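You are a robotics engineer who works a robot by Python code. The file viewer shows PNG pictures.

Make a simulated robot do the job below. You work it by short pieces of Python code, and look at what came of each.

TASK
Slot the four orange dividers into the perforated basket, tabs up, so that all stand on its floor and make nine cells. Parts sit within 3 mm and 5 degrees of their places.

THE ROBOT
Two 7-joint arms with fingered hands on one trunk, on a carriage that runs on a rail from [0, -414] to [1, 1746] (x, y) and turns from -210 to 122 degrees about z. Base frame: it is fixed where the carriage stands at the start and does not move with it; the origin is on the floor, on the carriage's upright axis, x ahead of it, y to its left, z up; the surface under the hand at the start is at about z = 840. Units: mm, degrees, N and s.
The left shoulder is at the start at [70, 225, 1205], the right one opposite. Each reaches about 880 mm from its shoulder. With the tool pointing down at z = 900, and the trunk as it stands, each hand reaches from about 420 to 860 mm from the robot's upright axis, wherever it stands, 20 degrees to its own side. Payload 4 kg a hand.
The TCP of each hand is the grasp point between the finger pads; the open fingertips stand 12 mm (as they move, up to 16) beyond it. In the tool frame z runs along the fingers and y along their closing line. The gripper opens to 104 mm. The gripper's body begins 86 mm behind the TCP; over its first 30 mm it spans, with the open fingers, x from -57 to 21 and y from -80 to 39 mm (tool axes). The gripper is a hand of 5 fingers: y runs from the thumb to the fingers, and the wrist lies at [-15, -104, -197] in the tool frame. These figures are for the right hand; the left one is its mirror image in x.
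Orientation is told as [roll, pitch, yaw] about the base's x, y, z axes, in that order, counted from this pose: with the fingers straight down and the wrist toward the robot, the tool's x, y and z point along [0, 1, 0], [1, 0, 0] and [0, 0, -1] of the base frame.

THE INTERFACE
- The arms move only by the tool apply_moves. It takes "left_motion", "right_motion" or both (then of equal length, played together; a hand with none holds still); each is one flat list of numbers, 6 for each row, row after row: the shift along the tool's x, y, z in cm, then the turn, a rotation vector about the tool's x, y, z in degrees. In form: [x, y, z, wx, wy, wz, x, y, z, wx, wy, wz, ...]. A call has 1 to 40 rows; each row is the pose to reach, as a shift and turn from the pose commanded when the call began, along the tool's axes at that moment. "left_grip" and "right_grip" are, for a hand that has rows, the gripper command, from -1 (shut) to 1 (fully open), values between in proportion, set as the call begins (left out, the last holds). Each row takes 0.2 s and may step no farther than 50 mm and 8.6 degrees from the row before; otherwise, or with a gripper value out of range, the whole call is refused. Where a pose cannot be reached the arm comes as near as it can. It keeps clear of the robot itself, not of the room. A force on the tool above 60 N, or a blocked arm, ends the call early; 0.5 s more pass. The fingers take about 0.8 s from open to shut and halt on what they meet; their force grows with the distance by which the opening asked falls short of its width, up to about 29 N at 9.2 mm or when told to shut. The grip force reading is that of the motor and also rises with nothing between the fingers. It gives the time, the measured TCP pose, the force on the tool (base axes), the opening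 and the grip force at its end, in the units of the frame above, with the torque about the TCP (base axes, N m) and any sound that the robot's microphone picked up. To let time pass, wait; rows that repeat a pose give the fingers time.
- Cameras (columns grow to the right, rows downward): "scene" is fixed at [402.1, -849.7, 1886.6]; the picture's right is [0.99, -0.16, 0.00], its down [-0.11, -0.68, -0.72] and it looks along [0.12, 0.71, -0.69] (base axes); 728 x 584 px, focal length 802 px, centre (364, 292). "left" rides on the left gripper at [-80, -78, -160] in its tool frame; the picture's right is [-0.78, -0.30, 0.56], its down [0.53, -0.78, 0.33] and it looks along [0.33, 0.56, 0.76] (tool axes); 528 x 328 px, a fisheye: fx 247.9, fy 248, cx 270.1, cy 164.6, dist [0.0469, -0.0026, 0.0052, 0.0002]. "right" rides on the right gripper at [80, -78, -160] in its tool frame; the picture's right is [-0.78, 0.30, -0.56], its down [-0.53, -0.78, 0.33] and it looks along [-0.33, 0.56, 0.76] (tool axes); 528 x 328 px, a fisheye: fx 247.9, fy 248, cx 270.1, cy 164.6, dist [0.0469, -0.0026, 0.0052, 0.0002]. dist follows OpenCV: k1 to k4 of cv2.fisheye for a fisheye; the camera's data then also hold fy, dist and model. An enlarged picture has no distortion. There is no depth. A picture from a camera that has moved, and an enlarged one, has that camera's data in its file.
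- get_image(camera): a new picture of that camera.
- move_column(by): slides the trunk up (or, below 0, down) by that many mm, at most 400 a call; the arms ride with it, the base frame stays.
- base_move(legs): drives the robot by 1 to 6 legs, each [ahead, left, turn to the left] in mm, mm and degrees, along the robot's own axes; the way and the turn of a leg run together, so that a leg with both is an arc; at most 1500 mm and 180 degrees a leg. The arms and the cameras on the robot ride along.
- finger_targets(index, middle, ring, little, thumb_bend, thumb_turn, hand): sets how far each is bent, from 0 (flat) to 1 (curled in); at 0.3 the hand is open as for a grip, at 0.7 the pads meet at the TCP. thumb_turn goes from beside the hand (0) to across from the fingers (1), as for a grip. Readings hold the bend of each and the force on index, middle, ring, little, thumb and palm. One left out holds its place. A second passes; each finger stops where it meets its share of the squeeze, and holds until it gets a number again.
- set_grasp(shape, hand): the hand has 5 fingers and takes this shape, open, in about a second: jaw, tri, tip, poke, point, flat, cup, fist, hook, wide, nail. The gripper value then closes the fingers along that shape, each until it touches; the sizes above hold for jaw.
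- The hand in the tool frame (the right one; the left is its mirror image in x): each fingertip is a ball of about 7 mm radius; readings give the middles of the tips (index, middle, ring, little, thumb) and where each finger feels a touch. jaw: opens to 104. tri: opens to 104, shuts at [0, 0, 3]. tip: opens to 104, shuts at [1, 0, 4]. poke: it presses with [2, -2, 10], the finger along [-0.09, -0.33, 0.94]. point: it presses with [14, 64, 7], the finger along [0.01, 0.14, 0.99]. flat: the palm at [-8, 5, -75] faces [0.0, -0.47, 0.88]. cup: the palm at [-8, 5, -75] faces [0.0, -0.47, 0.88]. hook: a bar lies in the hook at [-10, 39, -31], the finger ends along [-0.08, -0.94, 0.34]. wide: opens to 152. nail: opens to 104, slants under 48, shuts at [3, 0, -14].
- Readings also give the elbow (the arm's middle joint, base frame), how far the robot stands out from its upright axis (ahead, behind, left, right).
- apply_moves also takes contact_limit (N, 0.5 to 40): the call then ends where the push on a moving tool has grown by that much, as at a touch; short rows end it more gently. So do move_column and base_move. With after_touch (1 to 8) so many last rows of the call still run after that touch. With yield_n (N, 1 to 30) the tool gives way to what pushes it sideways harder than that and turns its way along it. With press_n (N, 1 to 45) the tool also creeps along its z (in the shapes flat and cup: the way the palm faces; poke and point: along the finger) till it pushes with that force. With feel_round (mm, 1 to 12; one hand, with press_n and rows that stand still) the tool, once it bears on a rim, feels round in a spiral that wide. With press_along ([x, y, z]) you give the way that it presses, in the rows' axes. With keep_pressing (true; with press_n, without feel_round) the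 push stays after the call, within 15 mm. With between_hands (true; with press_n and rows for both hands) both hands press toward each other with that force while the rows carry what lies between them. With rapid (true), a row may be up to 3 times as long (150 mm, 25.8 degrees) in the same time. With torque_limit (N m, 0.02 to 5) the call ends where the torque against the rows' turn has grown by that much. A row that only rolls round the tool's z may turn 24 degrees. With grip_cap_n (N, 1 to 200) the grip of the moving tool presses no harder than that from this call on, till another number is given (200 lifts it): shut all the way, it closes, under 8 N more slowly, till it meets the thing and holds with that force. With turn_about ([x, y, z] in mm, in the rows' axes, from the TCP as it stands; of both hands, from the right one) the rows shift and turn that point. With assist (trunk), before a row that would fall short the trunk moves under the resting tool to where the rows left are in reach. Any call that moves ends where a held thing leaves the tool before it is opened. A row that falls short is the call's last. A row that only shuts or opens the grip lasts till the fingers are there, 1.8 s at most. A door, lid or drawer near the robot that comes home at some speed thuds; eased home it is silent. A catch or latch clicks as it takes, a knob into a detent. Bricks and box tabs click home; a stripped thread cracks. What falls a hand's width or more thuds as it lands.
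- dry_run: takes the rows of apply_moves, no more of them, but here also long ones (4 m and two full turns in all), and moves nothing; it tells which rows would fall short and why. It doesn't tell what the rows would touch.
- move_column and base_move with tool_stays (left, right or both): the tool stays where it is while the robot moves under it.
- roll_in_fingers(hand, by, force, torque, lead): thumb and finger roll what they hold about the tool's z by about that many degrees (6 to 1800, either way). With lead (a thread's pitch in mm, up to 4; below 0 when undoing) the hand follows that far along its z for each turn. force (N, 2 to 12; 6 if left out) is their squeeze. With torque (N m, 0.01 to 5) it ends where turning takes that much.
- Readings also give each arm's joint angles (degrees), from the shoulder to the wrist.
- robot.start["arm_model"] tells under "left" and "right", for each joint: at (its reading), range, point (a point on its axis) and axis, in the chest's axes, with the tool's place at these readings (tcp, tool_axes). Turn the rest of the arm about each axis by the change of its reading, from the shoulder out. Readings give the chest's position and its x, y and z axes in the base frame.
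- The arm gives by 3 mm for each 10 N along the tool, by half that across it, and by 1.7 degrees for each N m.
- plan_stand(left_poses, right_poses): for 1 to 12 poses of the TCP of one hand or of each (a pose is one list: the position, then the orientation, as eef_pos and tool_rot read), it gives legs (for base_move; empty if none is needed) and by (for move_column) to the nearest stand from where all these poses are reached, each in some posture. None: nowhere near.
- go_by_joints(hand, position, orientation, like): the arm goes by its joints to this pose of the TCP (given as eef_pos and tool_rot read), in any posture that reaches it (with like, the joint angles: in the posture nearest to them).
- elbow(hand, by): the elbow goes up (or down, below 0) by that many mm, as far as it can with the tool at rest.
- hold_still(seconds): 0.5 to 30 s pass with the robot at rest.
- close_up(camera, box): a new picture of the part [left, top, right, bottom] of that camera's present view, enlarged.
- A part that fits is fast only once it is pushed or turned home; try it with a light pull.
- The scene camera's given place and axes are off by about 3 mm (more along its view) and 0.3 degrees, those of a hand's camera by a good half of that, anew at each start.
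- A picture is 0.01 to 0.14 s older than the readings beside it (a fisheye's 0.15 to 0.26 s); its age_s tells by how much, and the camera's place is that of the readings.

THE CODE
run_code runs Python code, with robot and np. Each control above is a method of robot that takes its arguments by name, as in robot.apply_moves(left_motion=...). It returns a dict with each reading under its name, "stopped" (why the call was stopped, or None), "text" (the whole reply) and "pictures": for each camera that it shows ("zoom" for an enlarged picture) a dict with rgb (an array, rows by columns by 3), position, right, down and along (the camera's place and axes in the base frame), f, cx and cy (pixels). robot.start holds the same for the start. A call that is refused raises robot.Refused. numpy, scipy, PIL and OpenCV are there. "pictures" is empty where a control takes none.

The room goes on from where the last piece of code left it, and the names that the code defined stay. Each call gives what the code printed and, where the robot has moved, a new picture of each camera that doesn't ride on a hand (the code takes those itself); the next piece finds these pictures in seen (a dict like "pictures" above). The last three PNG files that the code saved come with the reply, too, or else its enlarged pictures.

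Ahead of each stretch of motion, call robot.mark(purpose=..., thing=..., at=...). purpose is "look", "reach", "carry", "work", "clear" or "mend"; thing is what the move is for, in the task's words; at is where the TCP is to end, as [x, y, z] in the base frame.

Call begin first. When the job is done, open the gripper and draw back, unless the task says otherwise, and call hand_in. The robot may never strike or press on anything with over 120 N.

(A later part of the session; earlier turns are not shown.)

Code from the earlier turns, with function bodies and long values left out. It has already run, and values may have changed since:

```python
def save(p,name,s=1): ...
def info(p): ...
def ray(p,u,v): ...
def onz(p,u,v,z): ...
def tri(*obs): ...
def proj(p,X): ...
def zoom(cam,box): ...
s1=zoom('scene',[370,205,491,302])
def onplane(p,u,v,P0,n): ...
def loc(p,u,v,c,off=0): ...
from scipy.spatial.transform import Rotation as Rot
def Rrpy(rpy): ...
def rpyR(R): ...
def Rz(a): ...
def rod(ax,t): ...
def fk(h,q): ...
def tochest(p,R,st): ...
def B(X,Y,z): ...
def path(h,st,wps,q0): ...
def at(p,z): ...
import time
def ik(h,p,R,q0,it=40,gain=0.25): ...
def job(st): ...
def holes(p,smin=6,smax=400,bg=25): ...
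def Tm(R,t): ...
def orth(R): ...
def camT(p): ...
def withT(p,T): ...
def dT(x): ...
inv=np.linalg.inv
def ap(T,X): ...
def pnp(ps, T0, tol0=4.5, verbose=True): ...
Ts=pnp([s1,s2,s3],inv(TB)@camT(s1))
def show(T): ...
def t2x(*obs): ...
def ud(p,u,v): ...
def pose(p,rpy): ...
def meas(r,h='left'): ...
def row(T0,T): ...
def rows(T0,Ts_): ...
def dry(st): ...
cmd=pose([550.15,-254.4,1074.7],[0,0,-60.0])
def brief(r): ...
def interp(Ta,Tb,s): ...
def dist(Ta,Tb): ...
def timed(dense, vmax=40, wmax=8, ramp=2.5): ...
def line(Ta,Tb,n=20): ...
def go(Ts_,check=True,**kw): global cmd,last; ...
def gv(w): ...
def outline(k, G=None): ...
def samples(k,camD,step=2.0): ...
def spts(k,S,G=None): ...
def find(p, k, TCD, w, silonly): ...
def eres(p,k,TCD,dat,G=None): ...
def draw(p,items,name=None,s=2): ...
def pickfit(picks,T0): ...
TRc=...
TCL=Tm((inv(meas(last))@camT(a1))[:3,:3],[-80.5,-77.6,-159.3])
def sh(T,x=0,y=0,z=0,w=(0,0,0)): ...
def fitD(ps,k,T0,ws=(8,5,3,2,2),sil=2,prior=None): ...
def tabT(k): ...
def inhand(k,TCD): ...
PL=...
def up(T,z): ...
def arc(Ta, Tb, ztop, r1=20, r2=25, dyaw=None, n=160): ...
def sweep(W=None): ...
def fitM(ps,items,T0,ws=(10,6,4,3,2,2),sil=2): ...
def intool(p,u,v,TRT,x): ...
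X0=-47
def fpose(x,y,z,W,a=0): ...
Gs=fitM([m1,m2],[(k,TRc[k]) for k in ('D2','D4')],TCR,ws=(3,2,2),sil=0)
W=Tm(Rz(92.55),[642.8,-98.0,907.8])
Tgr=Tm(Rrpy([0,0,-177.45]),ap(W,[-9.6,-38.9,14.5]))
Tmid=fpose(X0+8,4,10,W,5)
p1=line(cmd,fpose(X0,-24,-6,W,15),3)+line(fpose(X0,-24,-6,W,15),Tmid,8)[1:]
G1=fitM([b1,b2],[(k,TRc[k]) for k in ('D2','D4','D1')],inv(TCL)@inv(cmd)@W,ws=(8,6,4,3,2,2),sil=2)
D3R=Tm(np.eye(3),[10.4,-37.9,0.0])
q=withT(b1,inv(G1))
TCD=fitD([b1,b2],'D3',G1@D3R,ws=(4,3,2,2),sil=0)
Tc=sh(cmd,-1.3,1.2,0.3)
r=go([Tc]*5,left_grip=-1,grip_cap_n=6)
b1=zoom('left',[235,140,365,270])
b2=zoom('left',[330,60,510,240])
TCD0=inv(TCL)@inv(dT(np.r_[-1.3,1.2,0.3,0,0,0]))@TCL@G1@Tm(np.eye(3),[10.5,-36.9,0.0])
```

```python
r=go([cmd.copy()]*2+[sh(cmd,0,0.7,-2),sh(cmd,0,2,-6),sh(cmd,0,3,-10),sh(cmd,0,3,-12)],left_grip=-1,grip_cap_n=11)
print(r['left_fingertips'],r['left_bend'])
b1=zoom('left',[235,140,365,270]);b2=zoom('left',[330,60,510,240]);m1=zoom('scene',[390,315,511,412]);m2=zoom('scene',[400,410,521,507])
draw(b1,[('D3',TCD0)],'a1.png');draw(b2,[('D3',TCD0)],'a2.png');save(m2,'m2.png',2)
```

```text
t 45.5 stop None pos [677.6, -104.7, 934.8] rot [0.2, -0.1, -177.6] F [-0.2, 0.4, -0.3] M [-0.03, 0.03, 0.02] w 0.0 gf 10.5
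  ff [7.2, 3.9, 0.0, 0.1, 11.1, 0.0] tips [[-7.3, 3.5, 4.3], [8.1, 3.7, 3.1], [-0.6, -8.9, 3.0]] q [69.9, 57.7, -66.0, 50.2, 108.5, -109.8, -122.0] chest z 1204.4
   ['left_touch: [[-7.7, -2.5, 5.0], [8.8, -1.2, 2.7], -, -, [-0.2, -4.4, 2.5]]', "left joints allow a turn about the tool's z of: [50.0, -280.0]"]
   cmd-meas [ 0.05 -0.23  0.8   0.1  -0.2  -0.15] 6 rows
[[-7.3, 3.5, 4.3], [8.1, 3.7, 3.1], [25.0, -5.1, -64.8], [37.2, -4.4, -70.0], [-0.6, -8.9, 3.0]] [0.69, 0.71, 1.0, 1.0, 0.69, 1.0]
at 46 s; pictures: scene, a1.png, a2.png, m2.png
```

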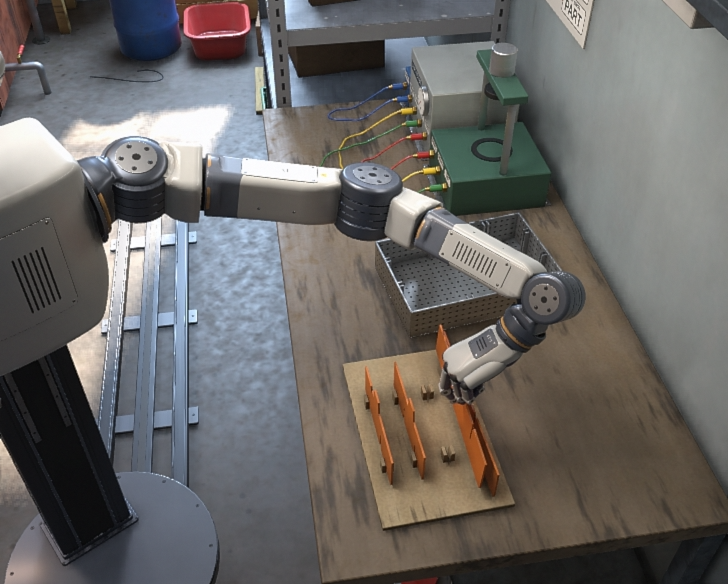

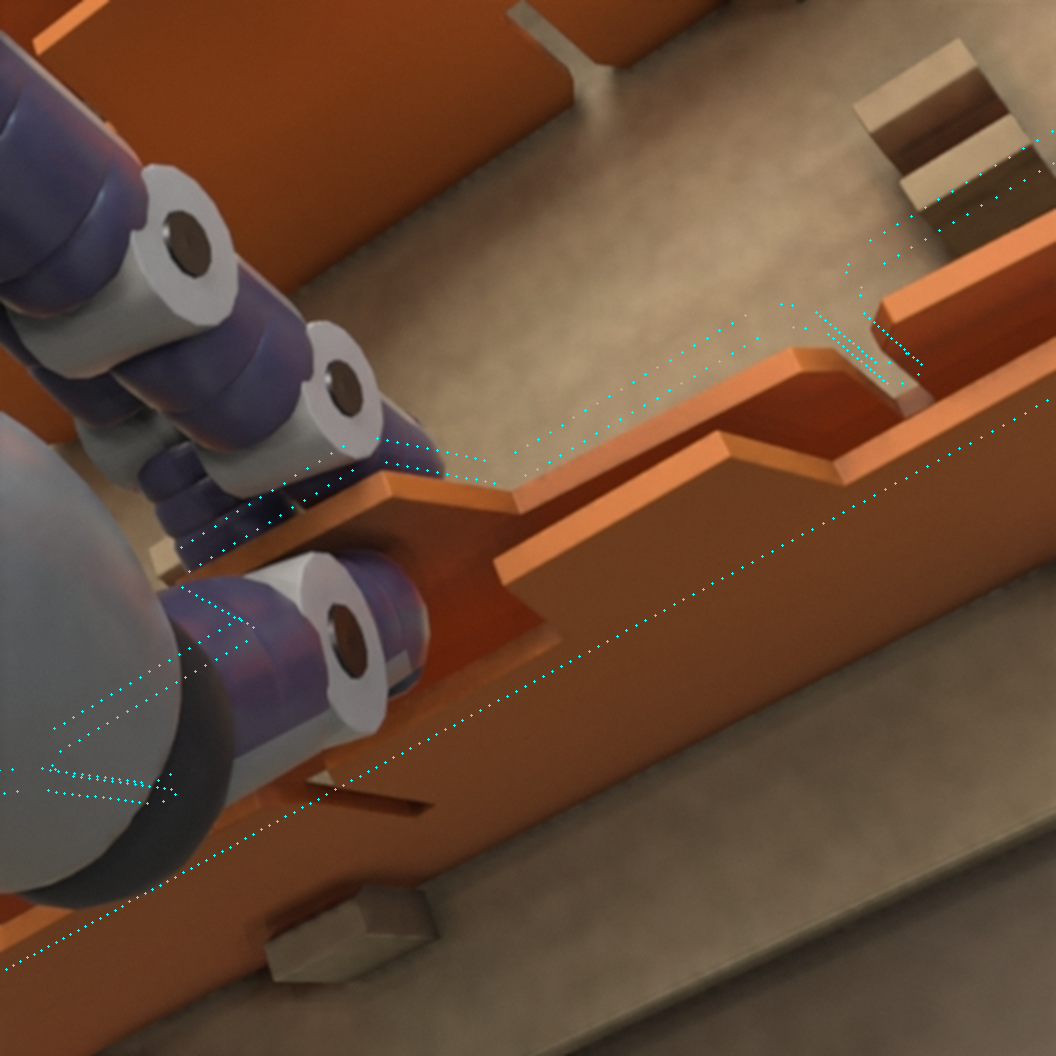

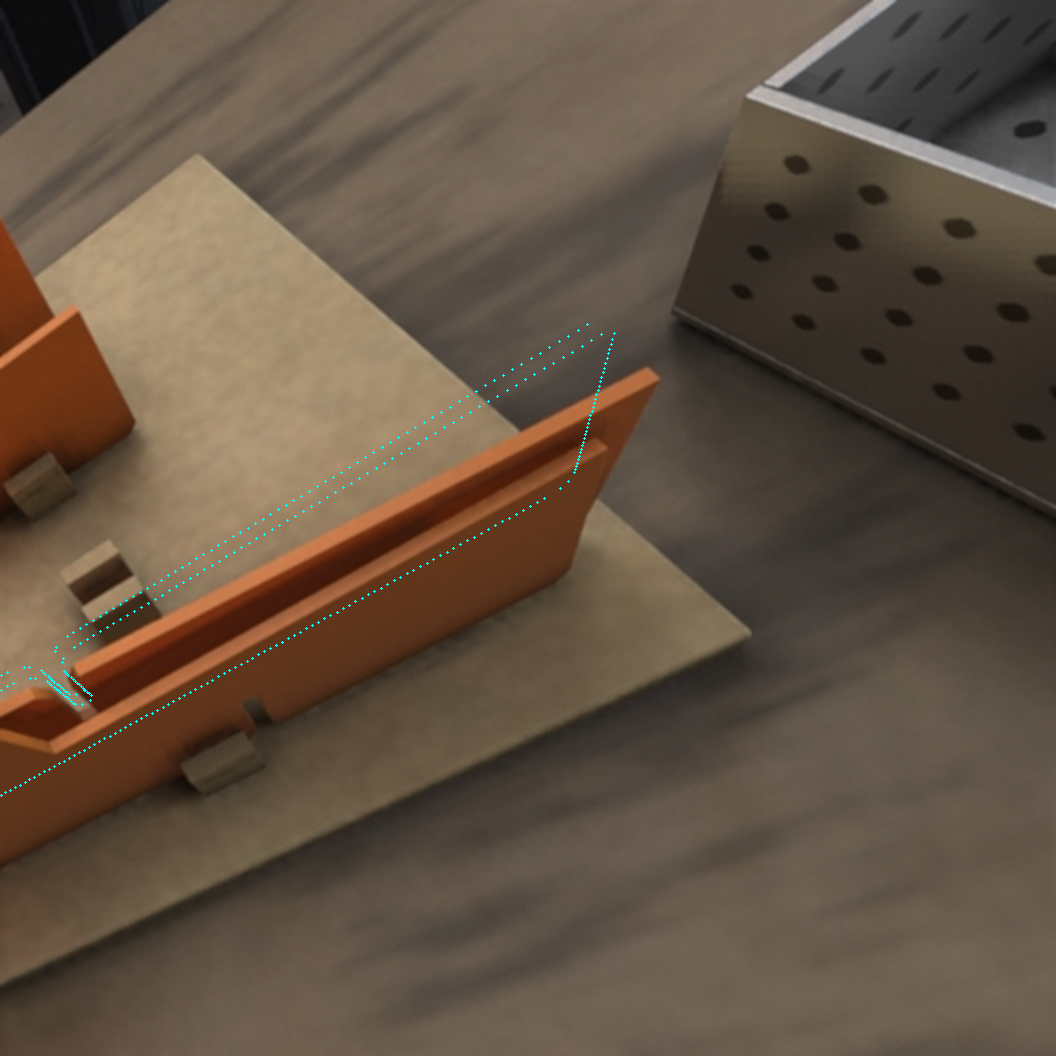

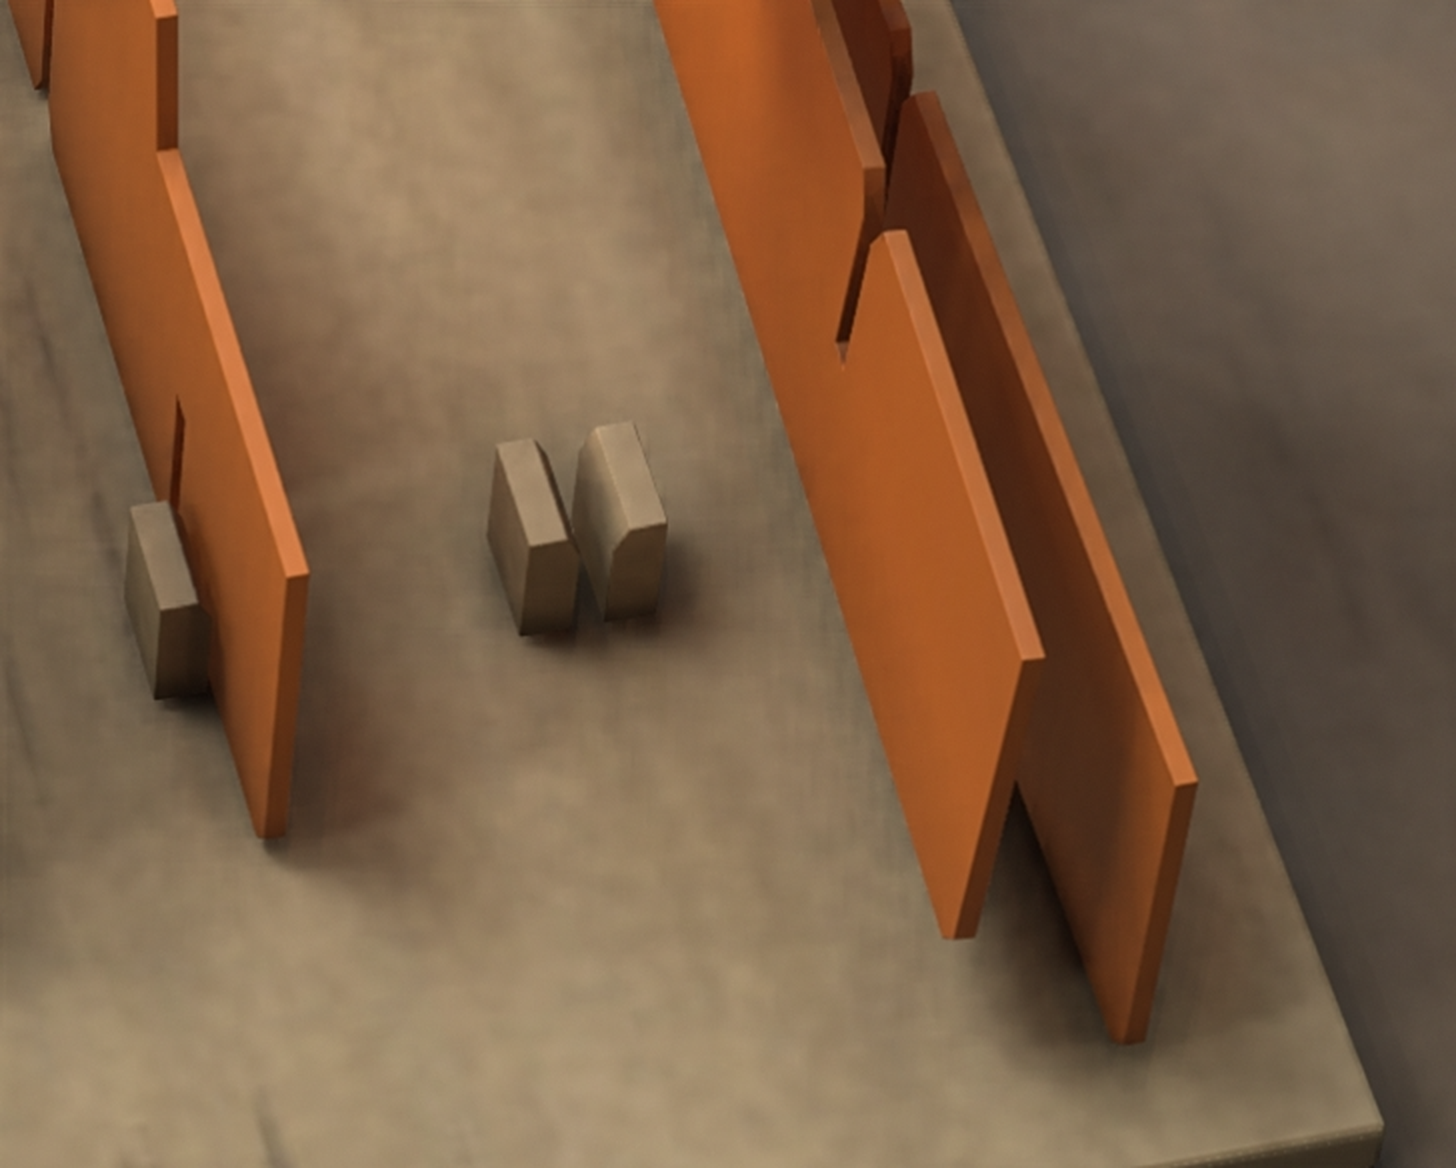

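```python
T=pickfit([(b1,388,485,(-7,0,22)),(b1,517,502,(-3,0,0)),(b1,798,360,(30,0,0)),(b1,885,308,(40,0,0)),(b2,653,374,(144.5,0,0)),(b1,915,402,(35,0,-30.6)),(b1,165,585,(-33,-1.5,22))],TCD0)
TCD=fitD([b1,b2],'D3',T,ws=(4,3,2,2),sil=0);print('in hand',inhand('D3',TCD))
G1=fitM([b1,b2],[(k,TRc[k]) for k in ('D2','D4','D1')],inv(TCL)@inv(cmd)@W,ws=(8,6,4,3,2,2),sil=2)
print('D3 in rack',show(inv(G1)@TCD))
T3s=pickfit([(m2,1032,658,(-144.5,0,0)),(m2,958,938,(-144.5,0,-57)),(m2,873,168,(-70,0,0)),(m2,896,232,(-80,0,0)),(m2,844,350,(-75,0,-30.6))],Gs@inv(G1)@TCD)
T3s=fitD([m1,m2],'D3',Gs@inv(G1)@TCD,ws=(8,6,4,3,2,2),sil=2);print('D3 (scene)',show(inv(Gs)@T3s))
time.sleep(2)
c1_=zoom('left',[235,140,365,270]);c2_=zoom('left',[330,60,510,240])
TCD2=fitD([c1_,c2_],'D3',TCD,ws=(4,3,2,2),sil=0);print('in hand later',inhand('D3',TCD2))
draw(m2,[('D3',T3s)],'m2.png');draw(c1_,[('D3',TCD2)],'a1.png')
```

```text
pick rms 3.0135337664760216
fit D3 n 331 med 0.04 p90 0.28 sd [0.04 0.05 0.15 0.03 0.06 0.02]
in hand [-0.32 -2.51 14.11 -3.26  1.42  2.37]
fitM n 622 med 0.2 p90 0.52
D3 in rack [ 10.45 -37.65  10.23   3.45   1.75  -2.56]
pick rms 0.6930740521667166
fit D3 n 380 med 0.01 p90 0.26 sd [0.44 0.2  0.57 0.01 0.04 0.01]
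D3 (scene) [ 10.57 -37.48  11.02   3.21   1.64  -2.63]
fit D3 n 331 med 0.02 p90 0.27 sd [0.04 0.05 0.15 0.03 0.06 0.02]
in hand later [-0.3  -2.48 14.19 -3.26  1.4   2.38]
at 46 s; pictures: m2.png, a1.png
```

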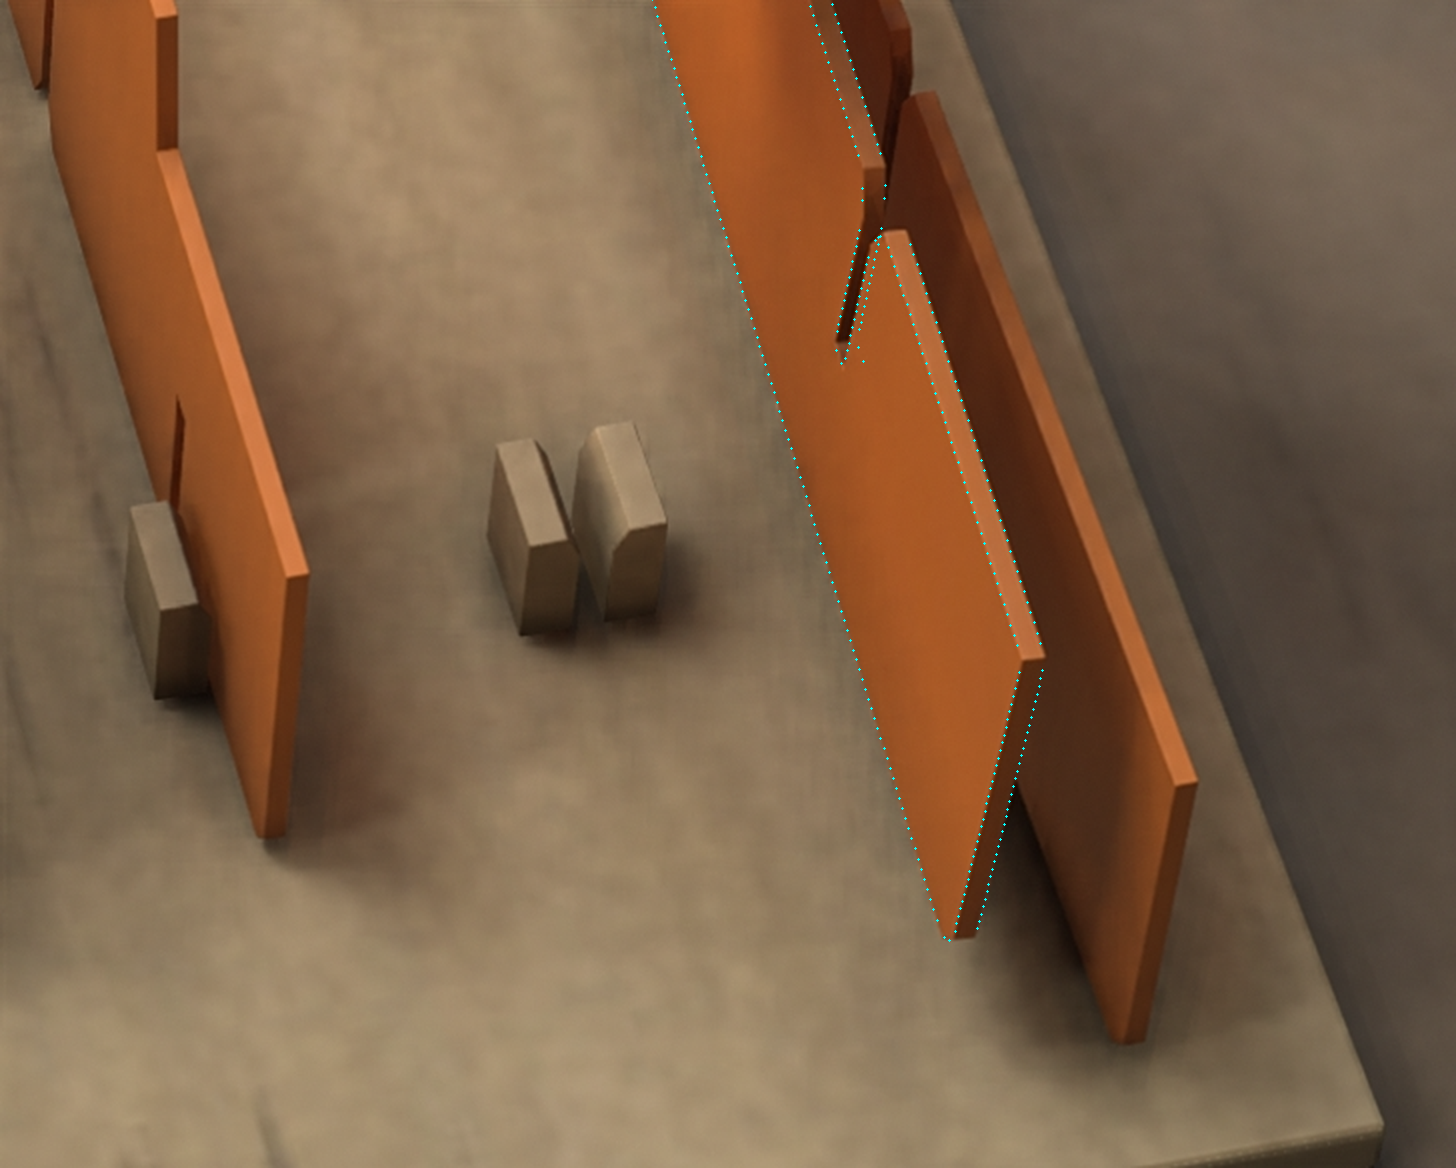

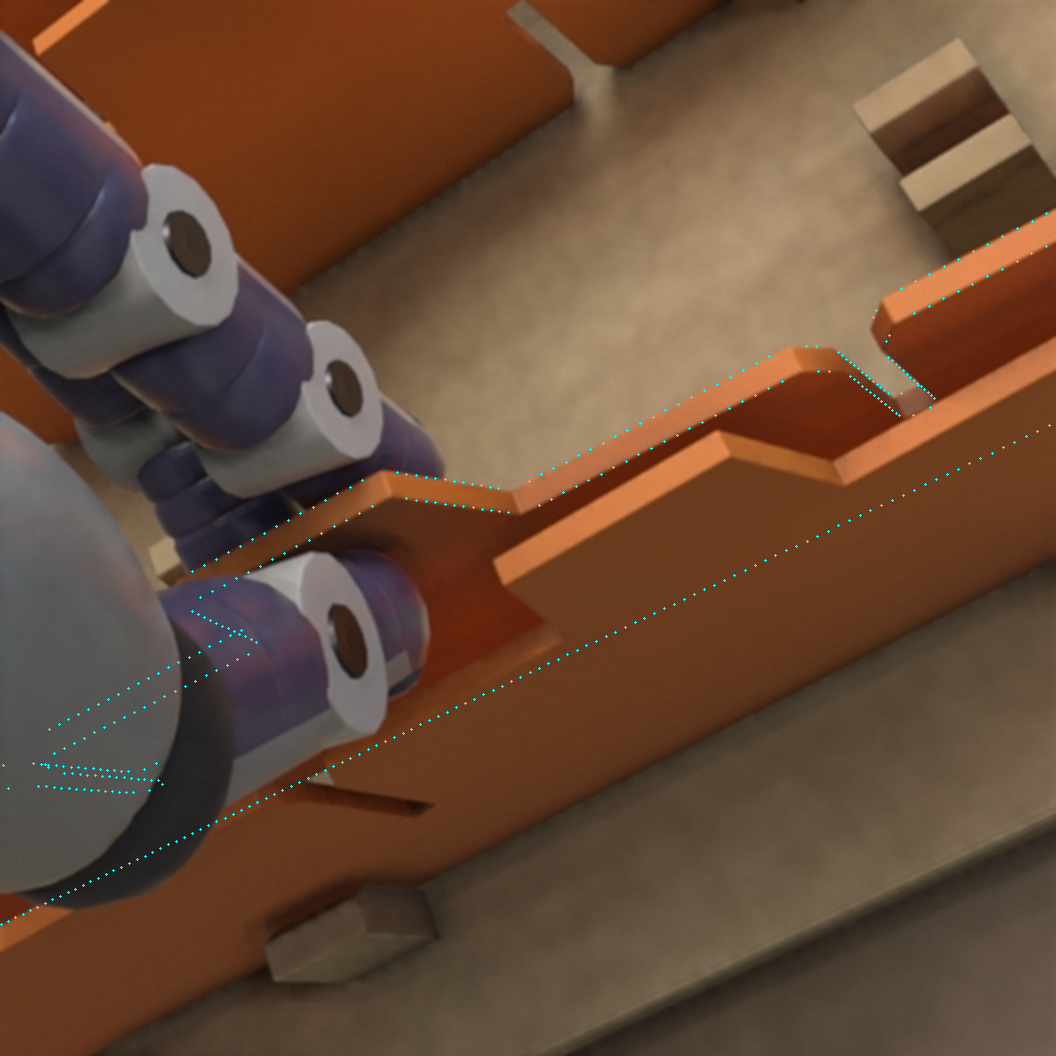

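```python
TCD=TCD2
def held(k,T0,boxes=([235,140,365,270],[330,70,510,250]),ws=(10,6,4,3,2,2),sil=3):
    ps=[zoom('left',b) for b in boxes];T=fitD(ps,k,T0,ws=ws,sil=sil);print('in hand',inhand(k,T));return ps,T
robot.mark(purpose='carry',thing='long divider with both slits up',at=[796,206,917])
Tl_=sh(cmd,0,10,-75)
r=go(timed(line(cmd,Tl_),vmax=16,ramp=2.5))
ps,TCD=held('D3',TCD);draw(ps[0],[('D3',TCD)],'a1.png');draw(ps[1],[('D3',TCD)],'a2.png')
```

```text
t 47.4 stop None pos [666.0, -104.4, 1009.4] rot [0.0, 0.0, -177.6] F [-0.3, -0.1, -0.1] M [0.01, -0.02, -0.01] w 0.0 gf 10.9
  ff [7.0, 4.4, 0.1, 0.1, 11.4, 0.0] tips [[-8.8, 1.9, 4.3], [7.2, 5.4, 3.9], [0.6, -10.1, 2.6]] q [77.7, 60.4, -66.4, 56.3, 111.4, -115.6, -113.7] chest z 1201.4
   ['left_touch: [[-8.2, -3.1, 3.8], [8.7, 0.5, 3.2], -, -, [0.6, -4.4, 2.9]]', "left joints allow a turn about the tool's z of: [60.0, -280.0]"]
   cmd-meas [ 0.87 -1.81  0.4   0.    0.   -0.15] 8 rows
fit D3 n 451 med 0.01 p90 0.26 sd [0.03 0.04 0.11 0.01 0.05 0.02]
in hand [-0.43 -3.75 13.9   1.74 -0.34  9.1 ]
at 47 s; pictures: scene, a1.png, a2.png
```

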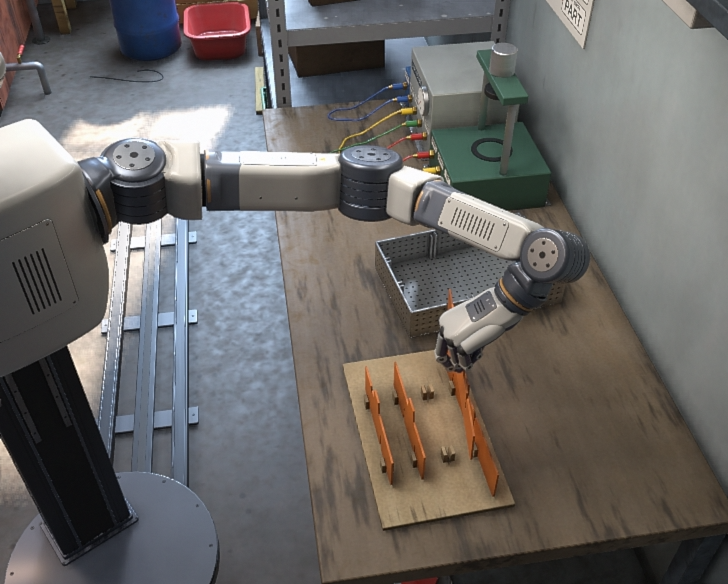

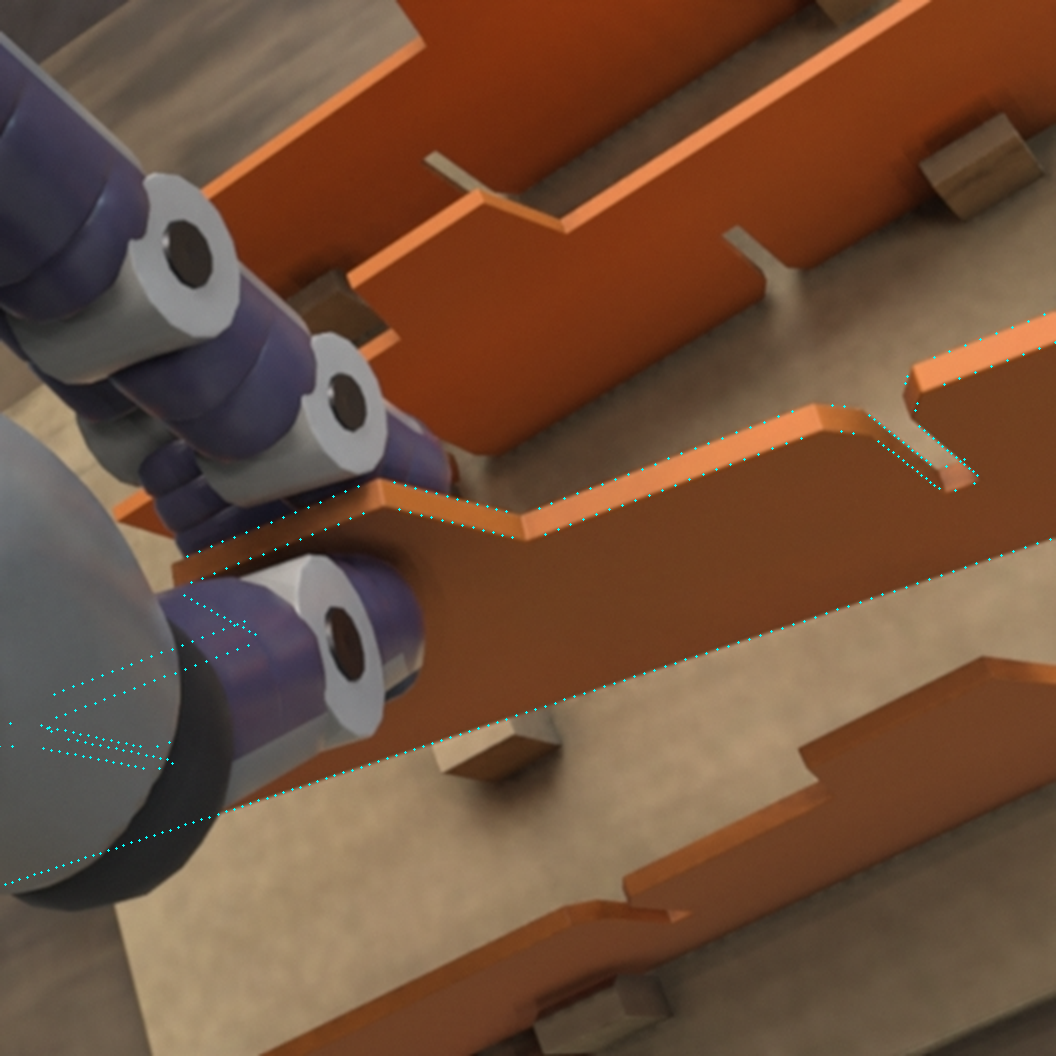

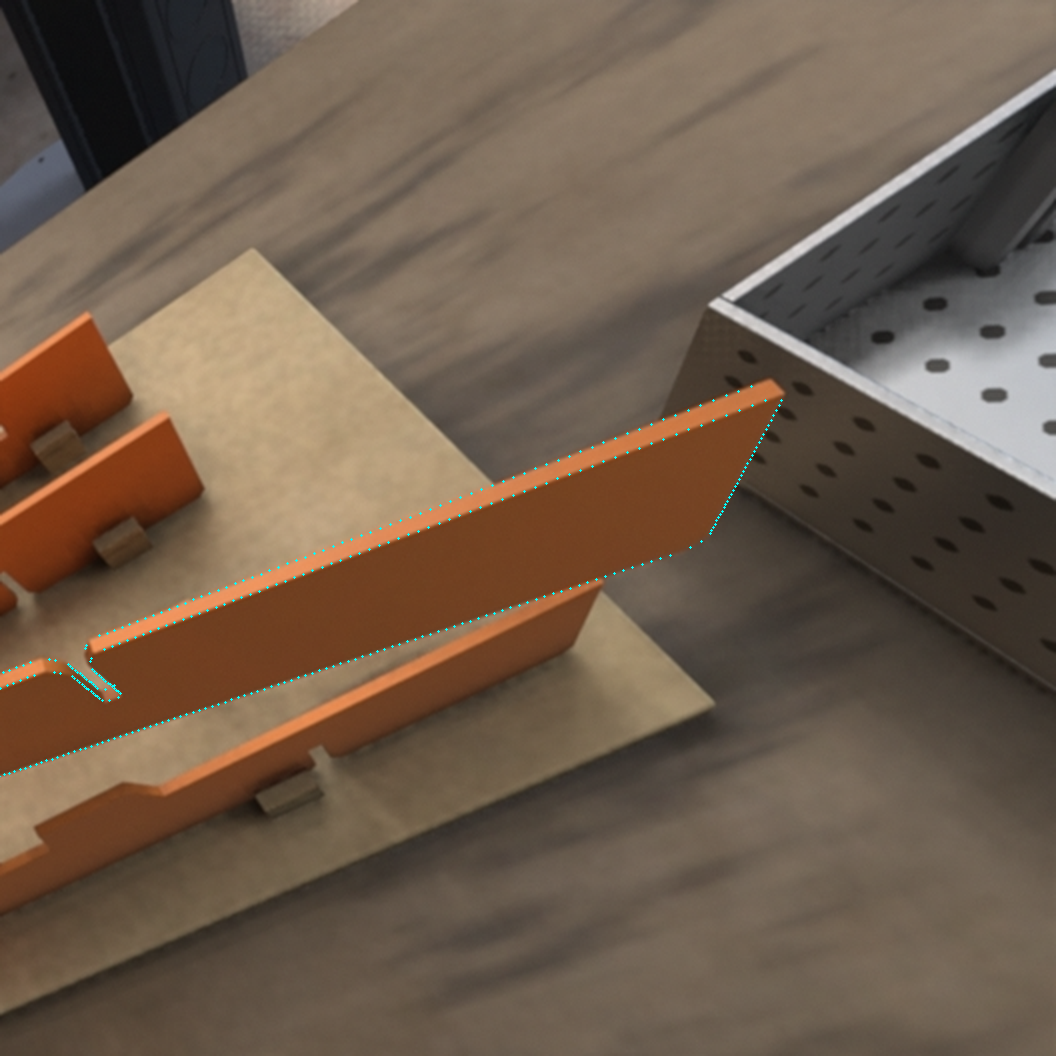

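```python
r=robot.hold_still(seconds=1.0);brief(r);print(r['left_mean force'] if 'left_mean force' in r else '')
ps,TCD=held('D3',TCD)
```

```text
t 48.4 stop None pos [665.7, -104.4, 1009.2] rot [-0.1, 0.0, -177.6] F [0.1, -0.6, -0.6] M [-0.01, -0.02, -0.01] w 0.0 gf 10.9
  ff [5.6, 4.8, 0.0, 0.0, 10.4, 0.0] tips [[-9.7, 2.8, 3.9], [8.1, 4.2, 4.1], [0.2, -9.3, 3.6]] q [77.6, 60.4, -66.4, 56.4, 111.5, -115.6, -113.6] chest z 1201.4
   ['left_touch: [[-9.1, -1.8, 3.9], [9.2, 0.9, 2.4], -, -, [-0.8, -3.9, 2.8]]']
[0.07, 0.31, -0.87]
fit D3 n 457 med 0.0 p90 0.27 sd [0.03 0.04 0.1  0.01 0.05 0.02]
in hand [-0.45 -3.74 14.    2.03 -0.46  9.15]
at 48 s; pictures: scene, 104_zoom.png, 105_zoom.png
```

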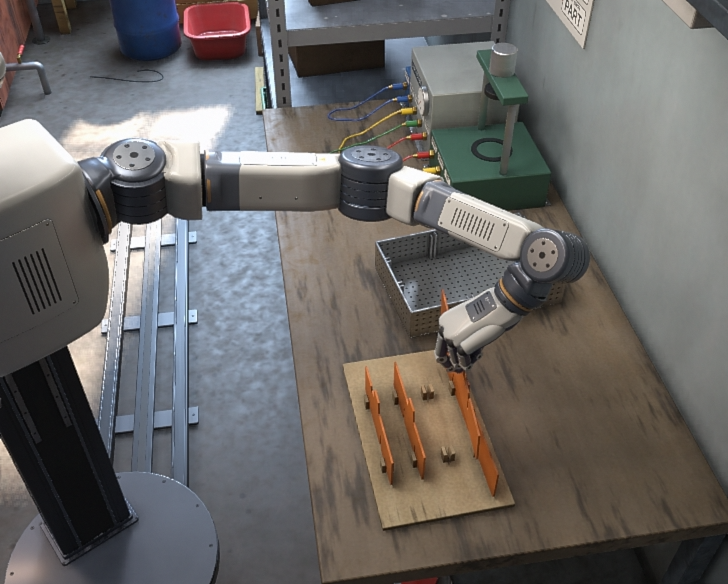

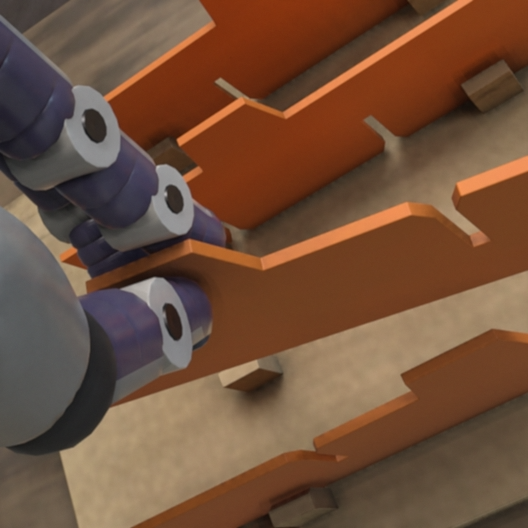

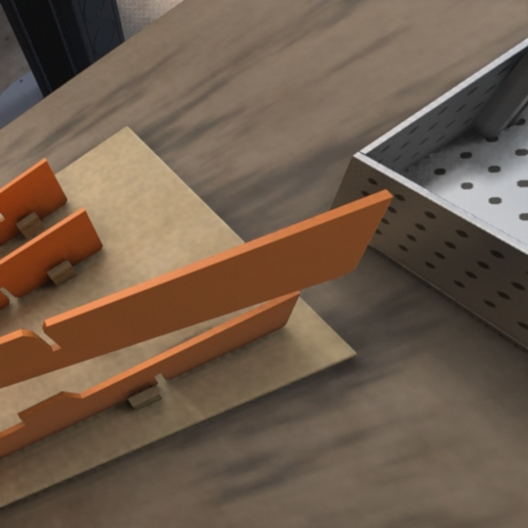

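```python
G1=fitM(ps,[(k,TRc[k]) for k in ('D2','D4','D1')],inv(TCL)@inv(cmd)@W,ws=(8,6,4,3,2,2),sil=2)
print('hand: D3 in rack',show(inv(G1)@TCD))
m1=zoom('scene',[390,275,560,470]);print(m1['age_s'])
draw(m1,[('D3',Gs@inv(G1)@TCD)],'m1.png')
for i in range(3):
    time.sleep(0.13);p_,T_=held('D3',TCD);print(p_[0]['age_s'])
m2=zoom('scene',[390,275,560,470]);draw(m2,[('D3',Gs@inv(G1)@TCD)],'m2.png')
```

```text
fitM n 1101 med 0.25 p90 0.73
hand: D3 in rack [ 11.21 -30.44  87.82  -1.92  -0.72  -9.28]
0.054
fit D3 n 456 med 0.0 p90 0.25 sd [0.03 0.04 0.1  0.01 0.05 0.02]
in hand [-0.45 -3.74 14.01  2.04 -0.46  9.15]
0.222
fit D3 n 456 med 0.0 p90 0.25 sd [0.03 0.04 0.1  0.01 0.05 0.02]
in hand [-0.45 -3.75 13.98  2.03 -0.45  9.15]
0.222
fit D3 n 455 med 0.0 p90 0.26 sd [0.03 0.04 0.1  0.01 0.05 0.02]
in hand [-0.44 -3.74 14.01  2.03 -0.47  9.16]
0.222
at 48 s; pictures: m1.png, m2.png
```

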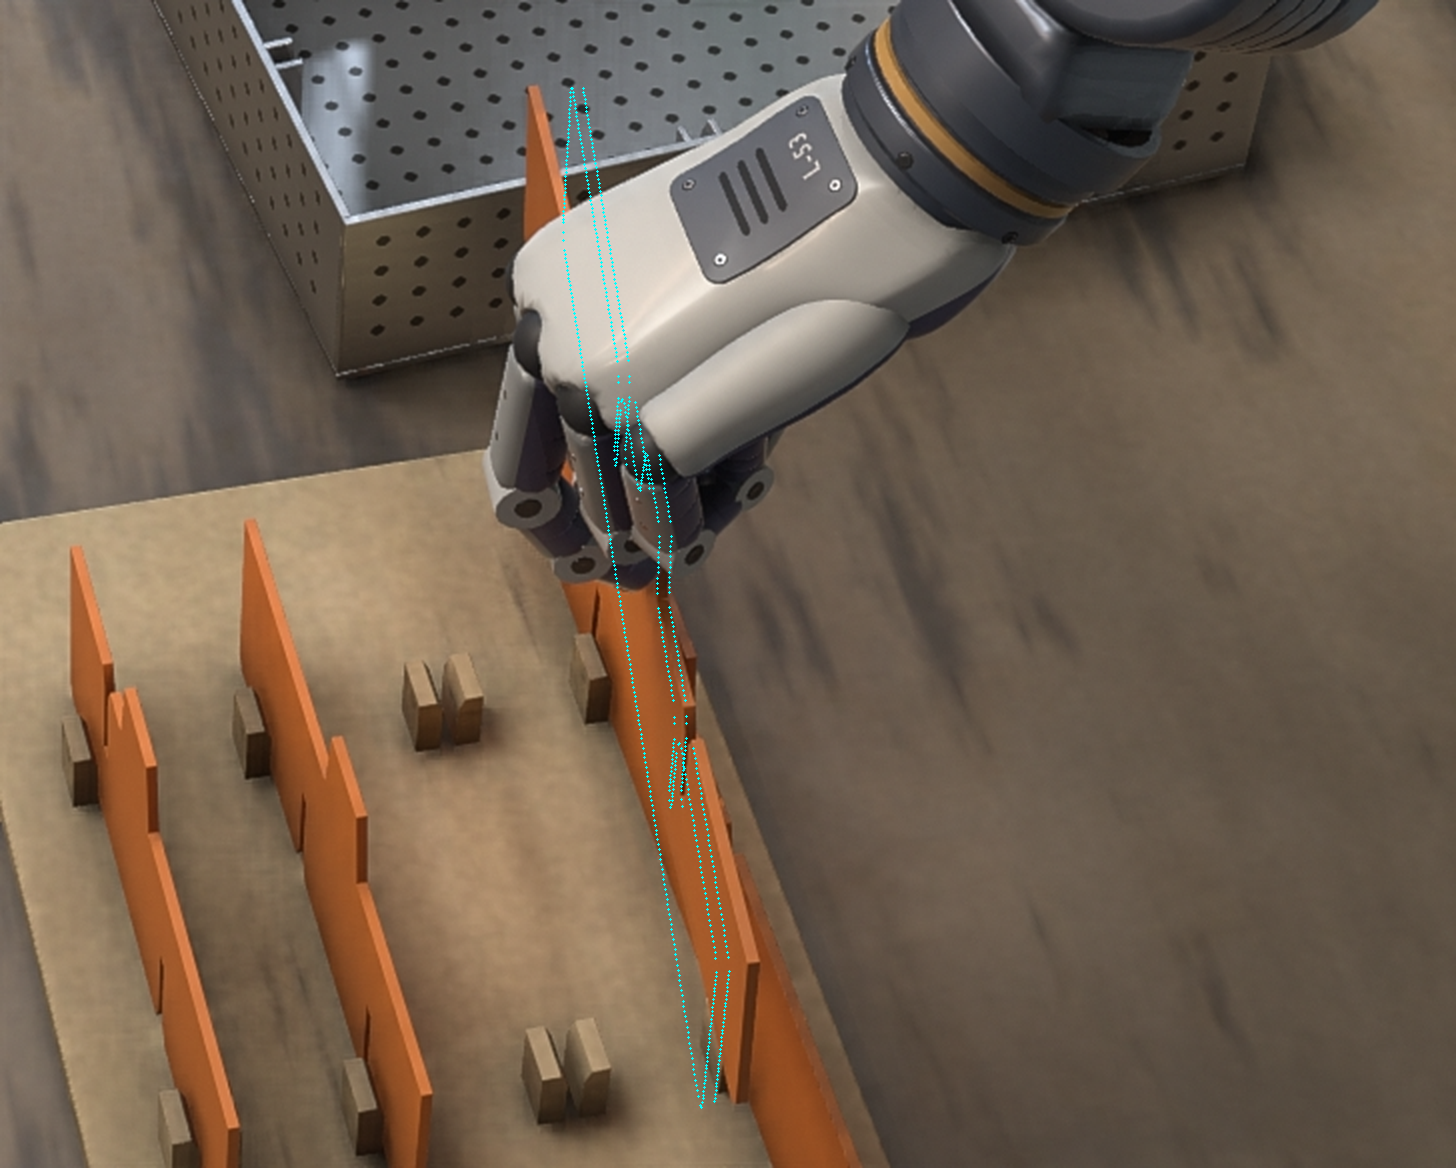

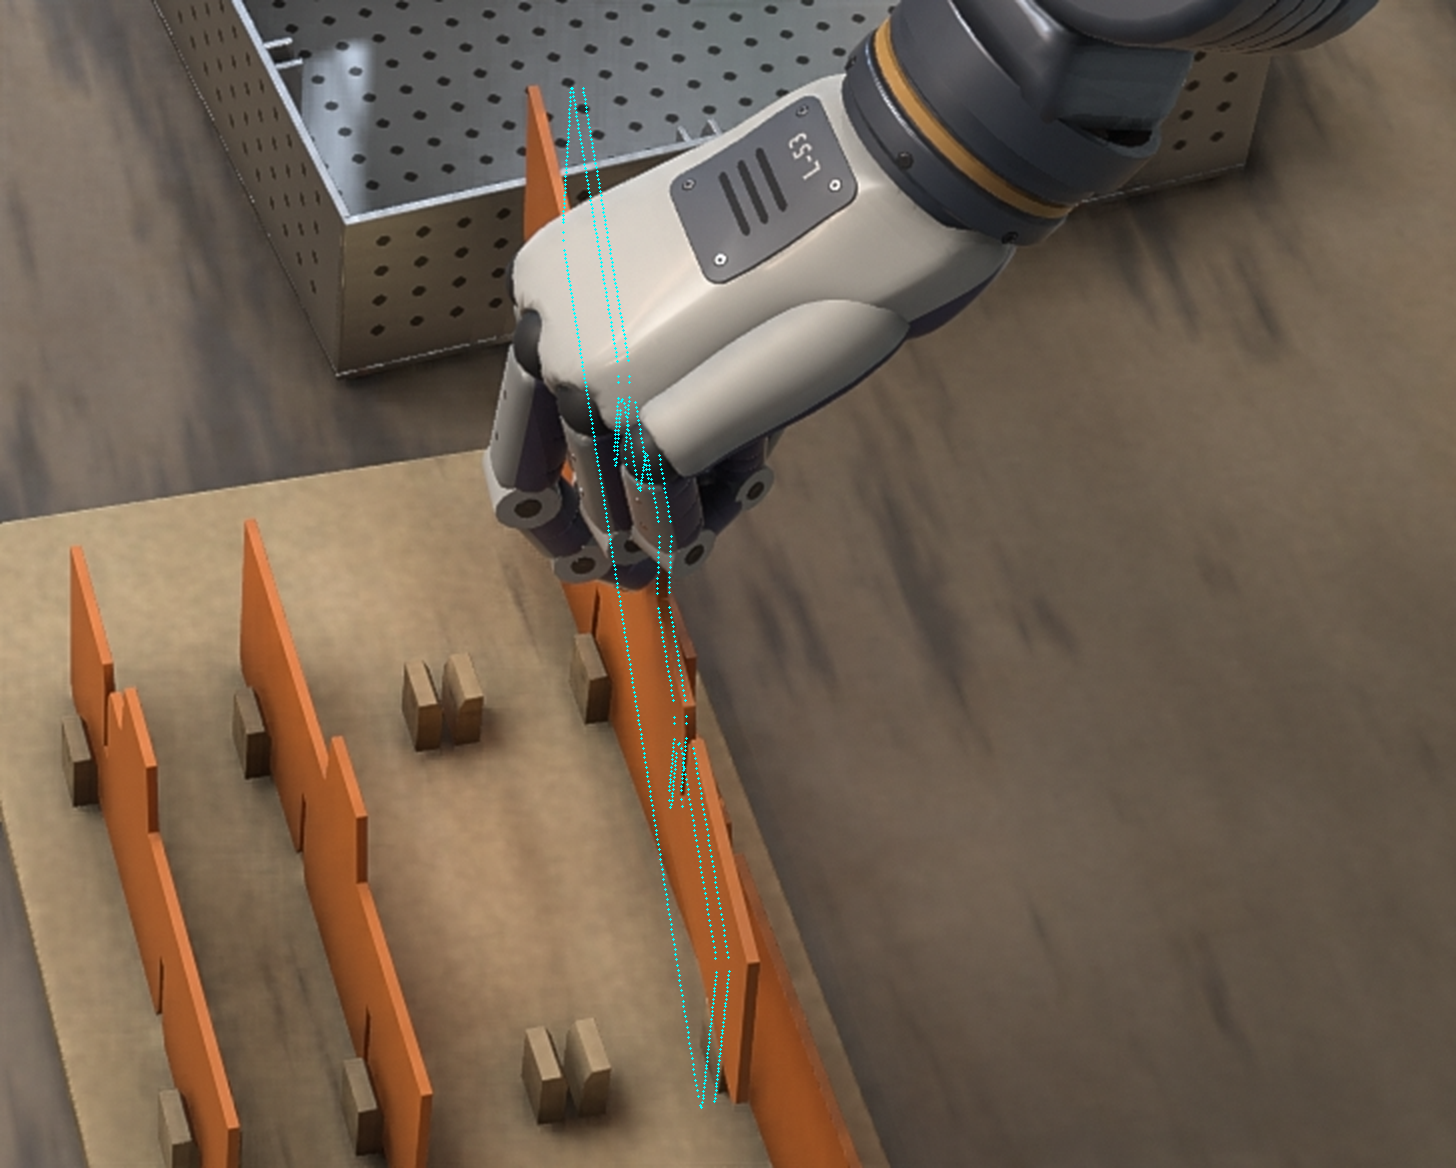

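```python
def fromhand(k,v,sgn):
    R=Rot.from_rotvec(np.radians(v[3:])).as_matrix()@np.diag([sgn,-sgn,-1.]);return inv(TCL)@Tm(R,v[:3])@inv(tabT(k))
Tmean=fromhand('D3',np.array([-0.45,-3.5,14,0.5,0,7.0]),-1)
TG=Tm(Rz(8.42),[774.7,223.0,844.0])
Ttar=up(TG@PL['D3'],63+14)@inv(TCL@Tmean);print(Ttar[:3,3],rpyR(Ttar[:3,:3]))
pth=timed(arc(cmd,Ttar,cmd[2,3]+18,r1=18,r2=20),vmax=22,wmax=6,ramp=4)
r=go(pth)
lp=robot.get_image(camera='left')['pictures']['left'];save(lp,'l.png',2)
ps,TCD=held('D3',Tmean,ws=(16,10,6,4,3,2,2),sil=4);draw(ps[1],[('D3',TCD)],'a2.png')
m1=zoom('scene',[375,190,585,330]);draw(m1,[('D3',inv(camT(m1))@camT(s1)@inv(Ts)@inv(TG)@cmd@TCL@TCD)],'m1.png');print(ps[0]['age_s'],m1['age_s'])
```

```text
[798.28 203.45 995.03] [ -0.03  -0.5  -74.58]
t 53.4 stop None pos [798.9, 205.4, 995.6] rot [0.1, -0.4, -74.7] F [-0.2, -0.6, -0.5] M [0.0, -0.04, -0.02] w 0.0 gf 11.1
  ff [7.2, 4.7, 0.1, 0.1, 11.9, 0.0] tips [[-9.7, 2.8, 3.9], [8.1, 4.2, 4.1], [0.2, -9.3, 3.6]] q [68.4, 108.4, -82.8, 64.7, 137.2, -64.0, -70.0] chest z 1202.7
   ['left_touch: [[-9.5, -2.1, 4.0], [8.6, 0.3, 2.9], -, -, [-1.0, -4.1, 2.7]]', "left joints allow a turn about the tool's z of: [50.0, -60.0]"]
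   cmd-meas [-1.11  1.72  0.58 -0.1  -0.13 -0.12] 23 rows
fit D3 n 458 med 0.24 p90 0.51 sd [0.03 0.05 0.12 0.02 0.05 0.02]
in hand [-0.72 -3.47 14.31  3.19  0.6   6.6 ]
0.217 0.049
at 53 s; pictures: scene, l.png, a2.png, m1.png
```

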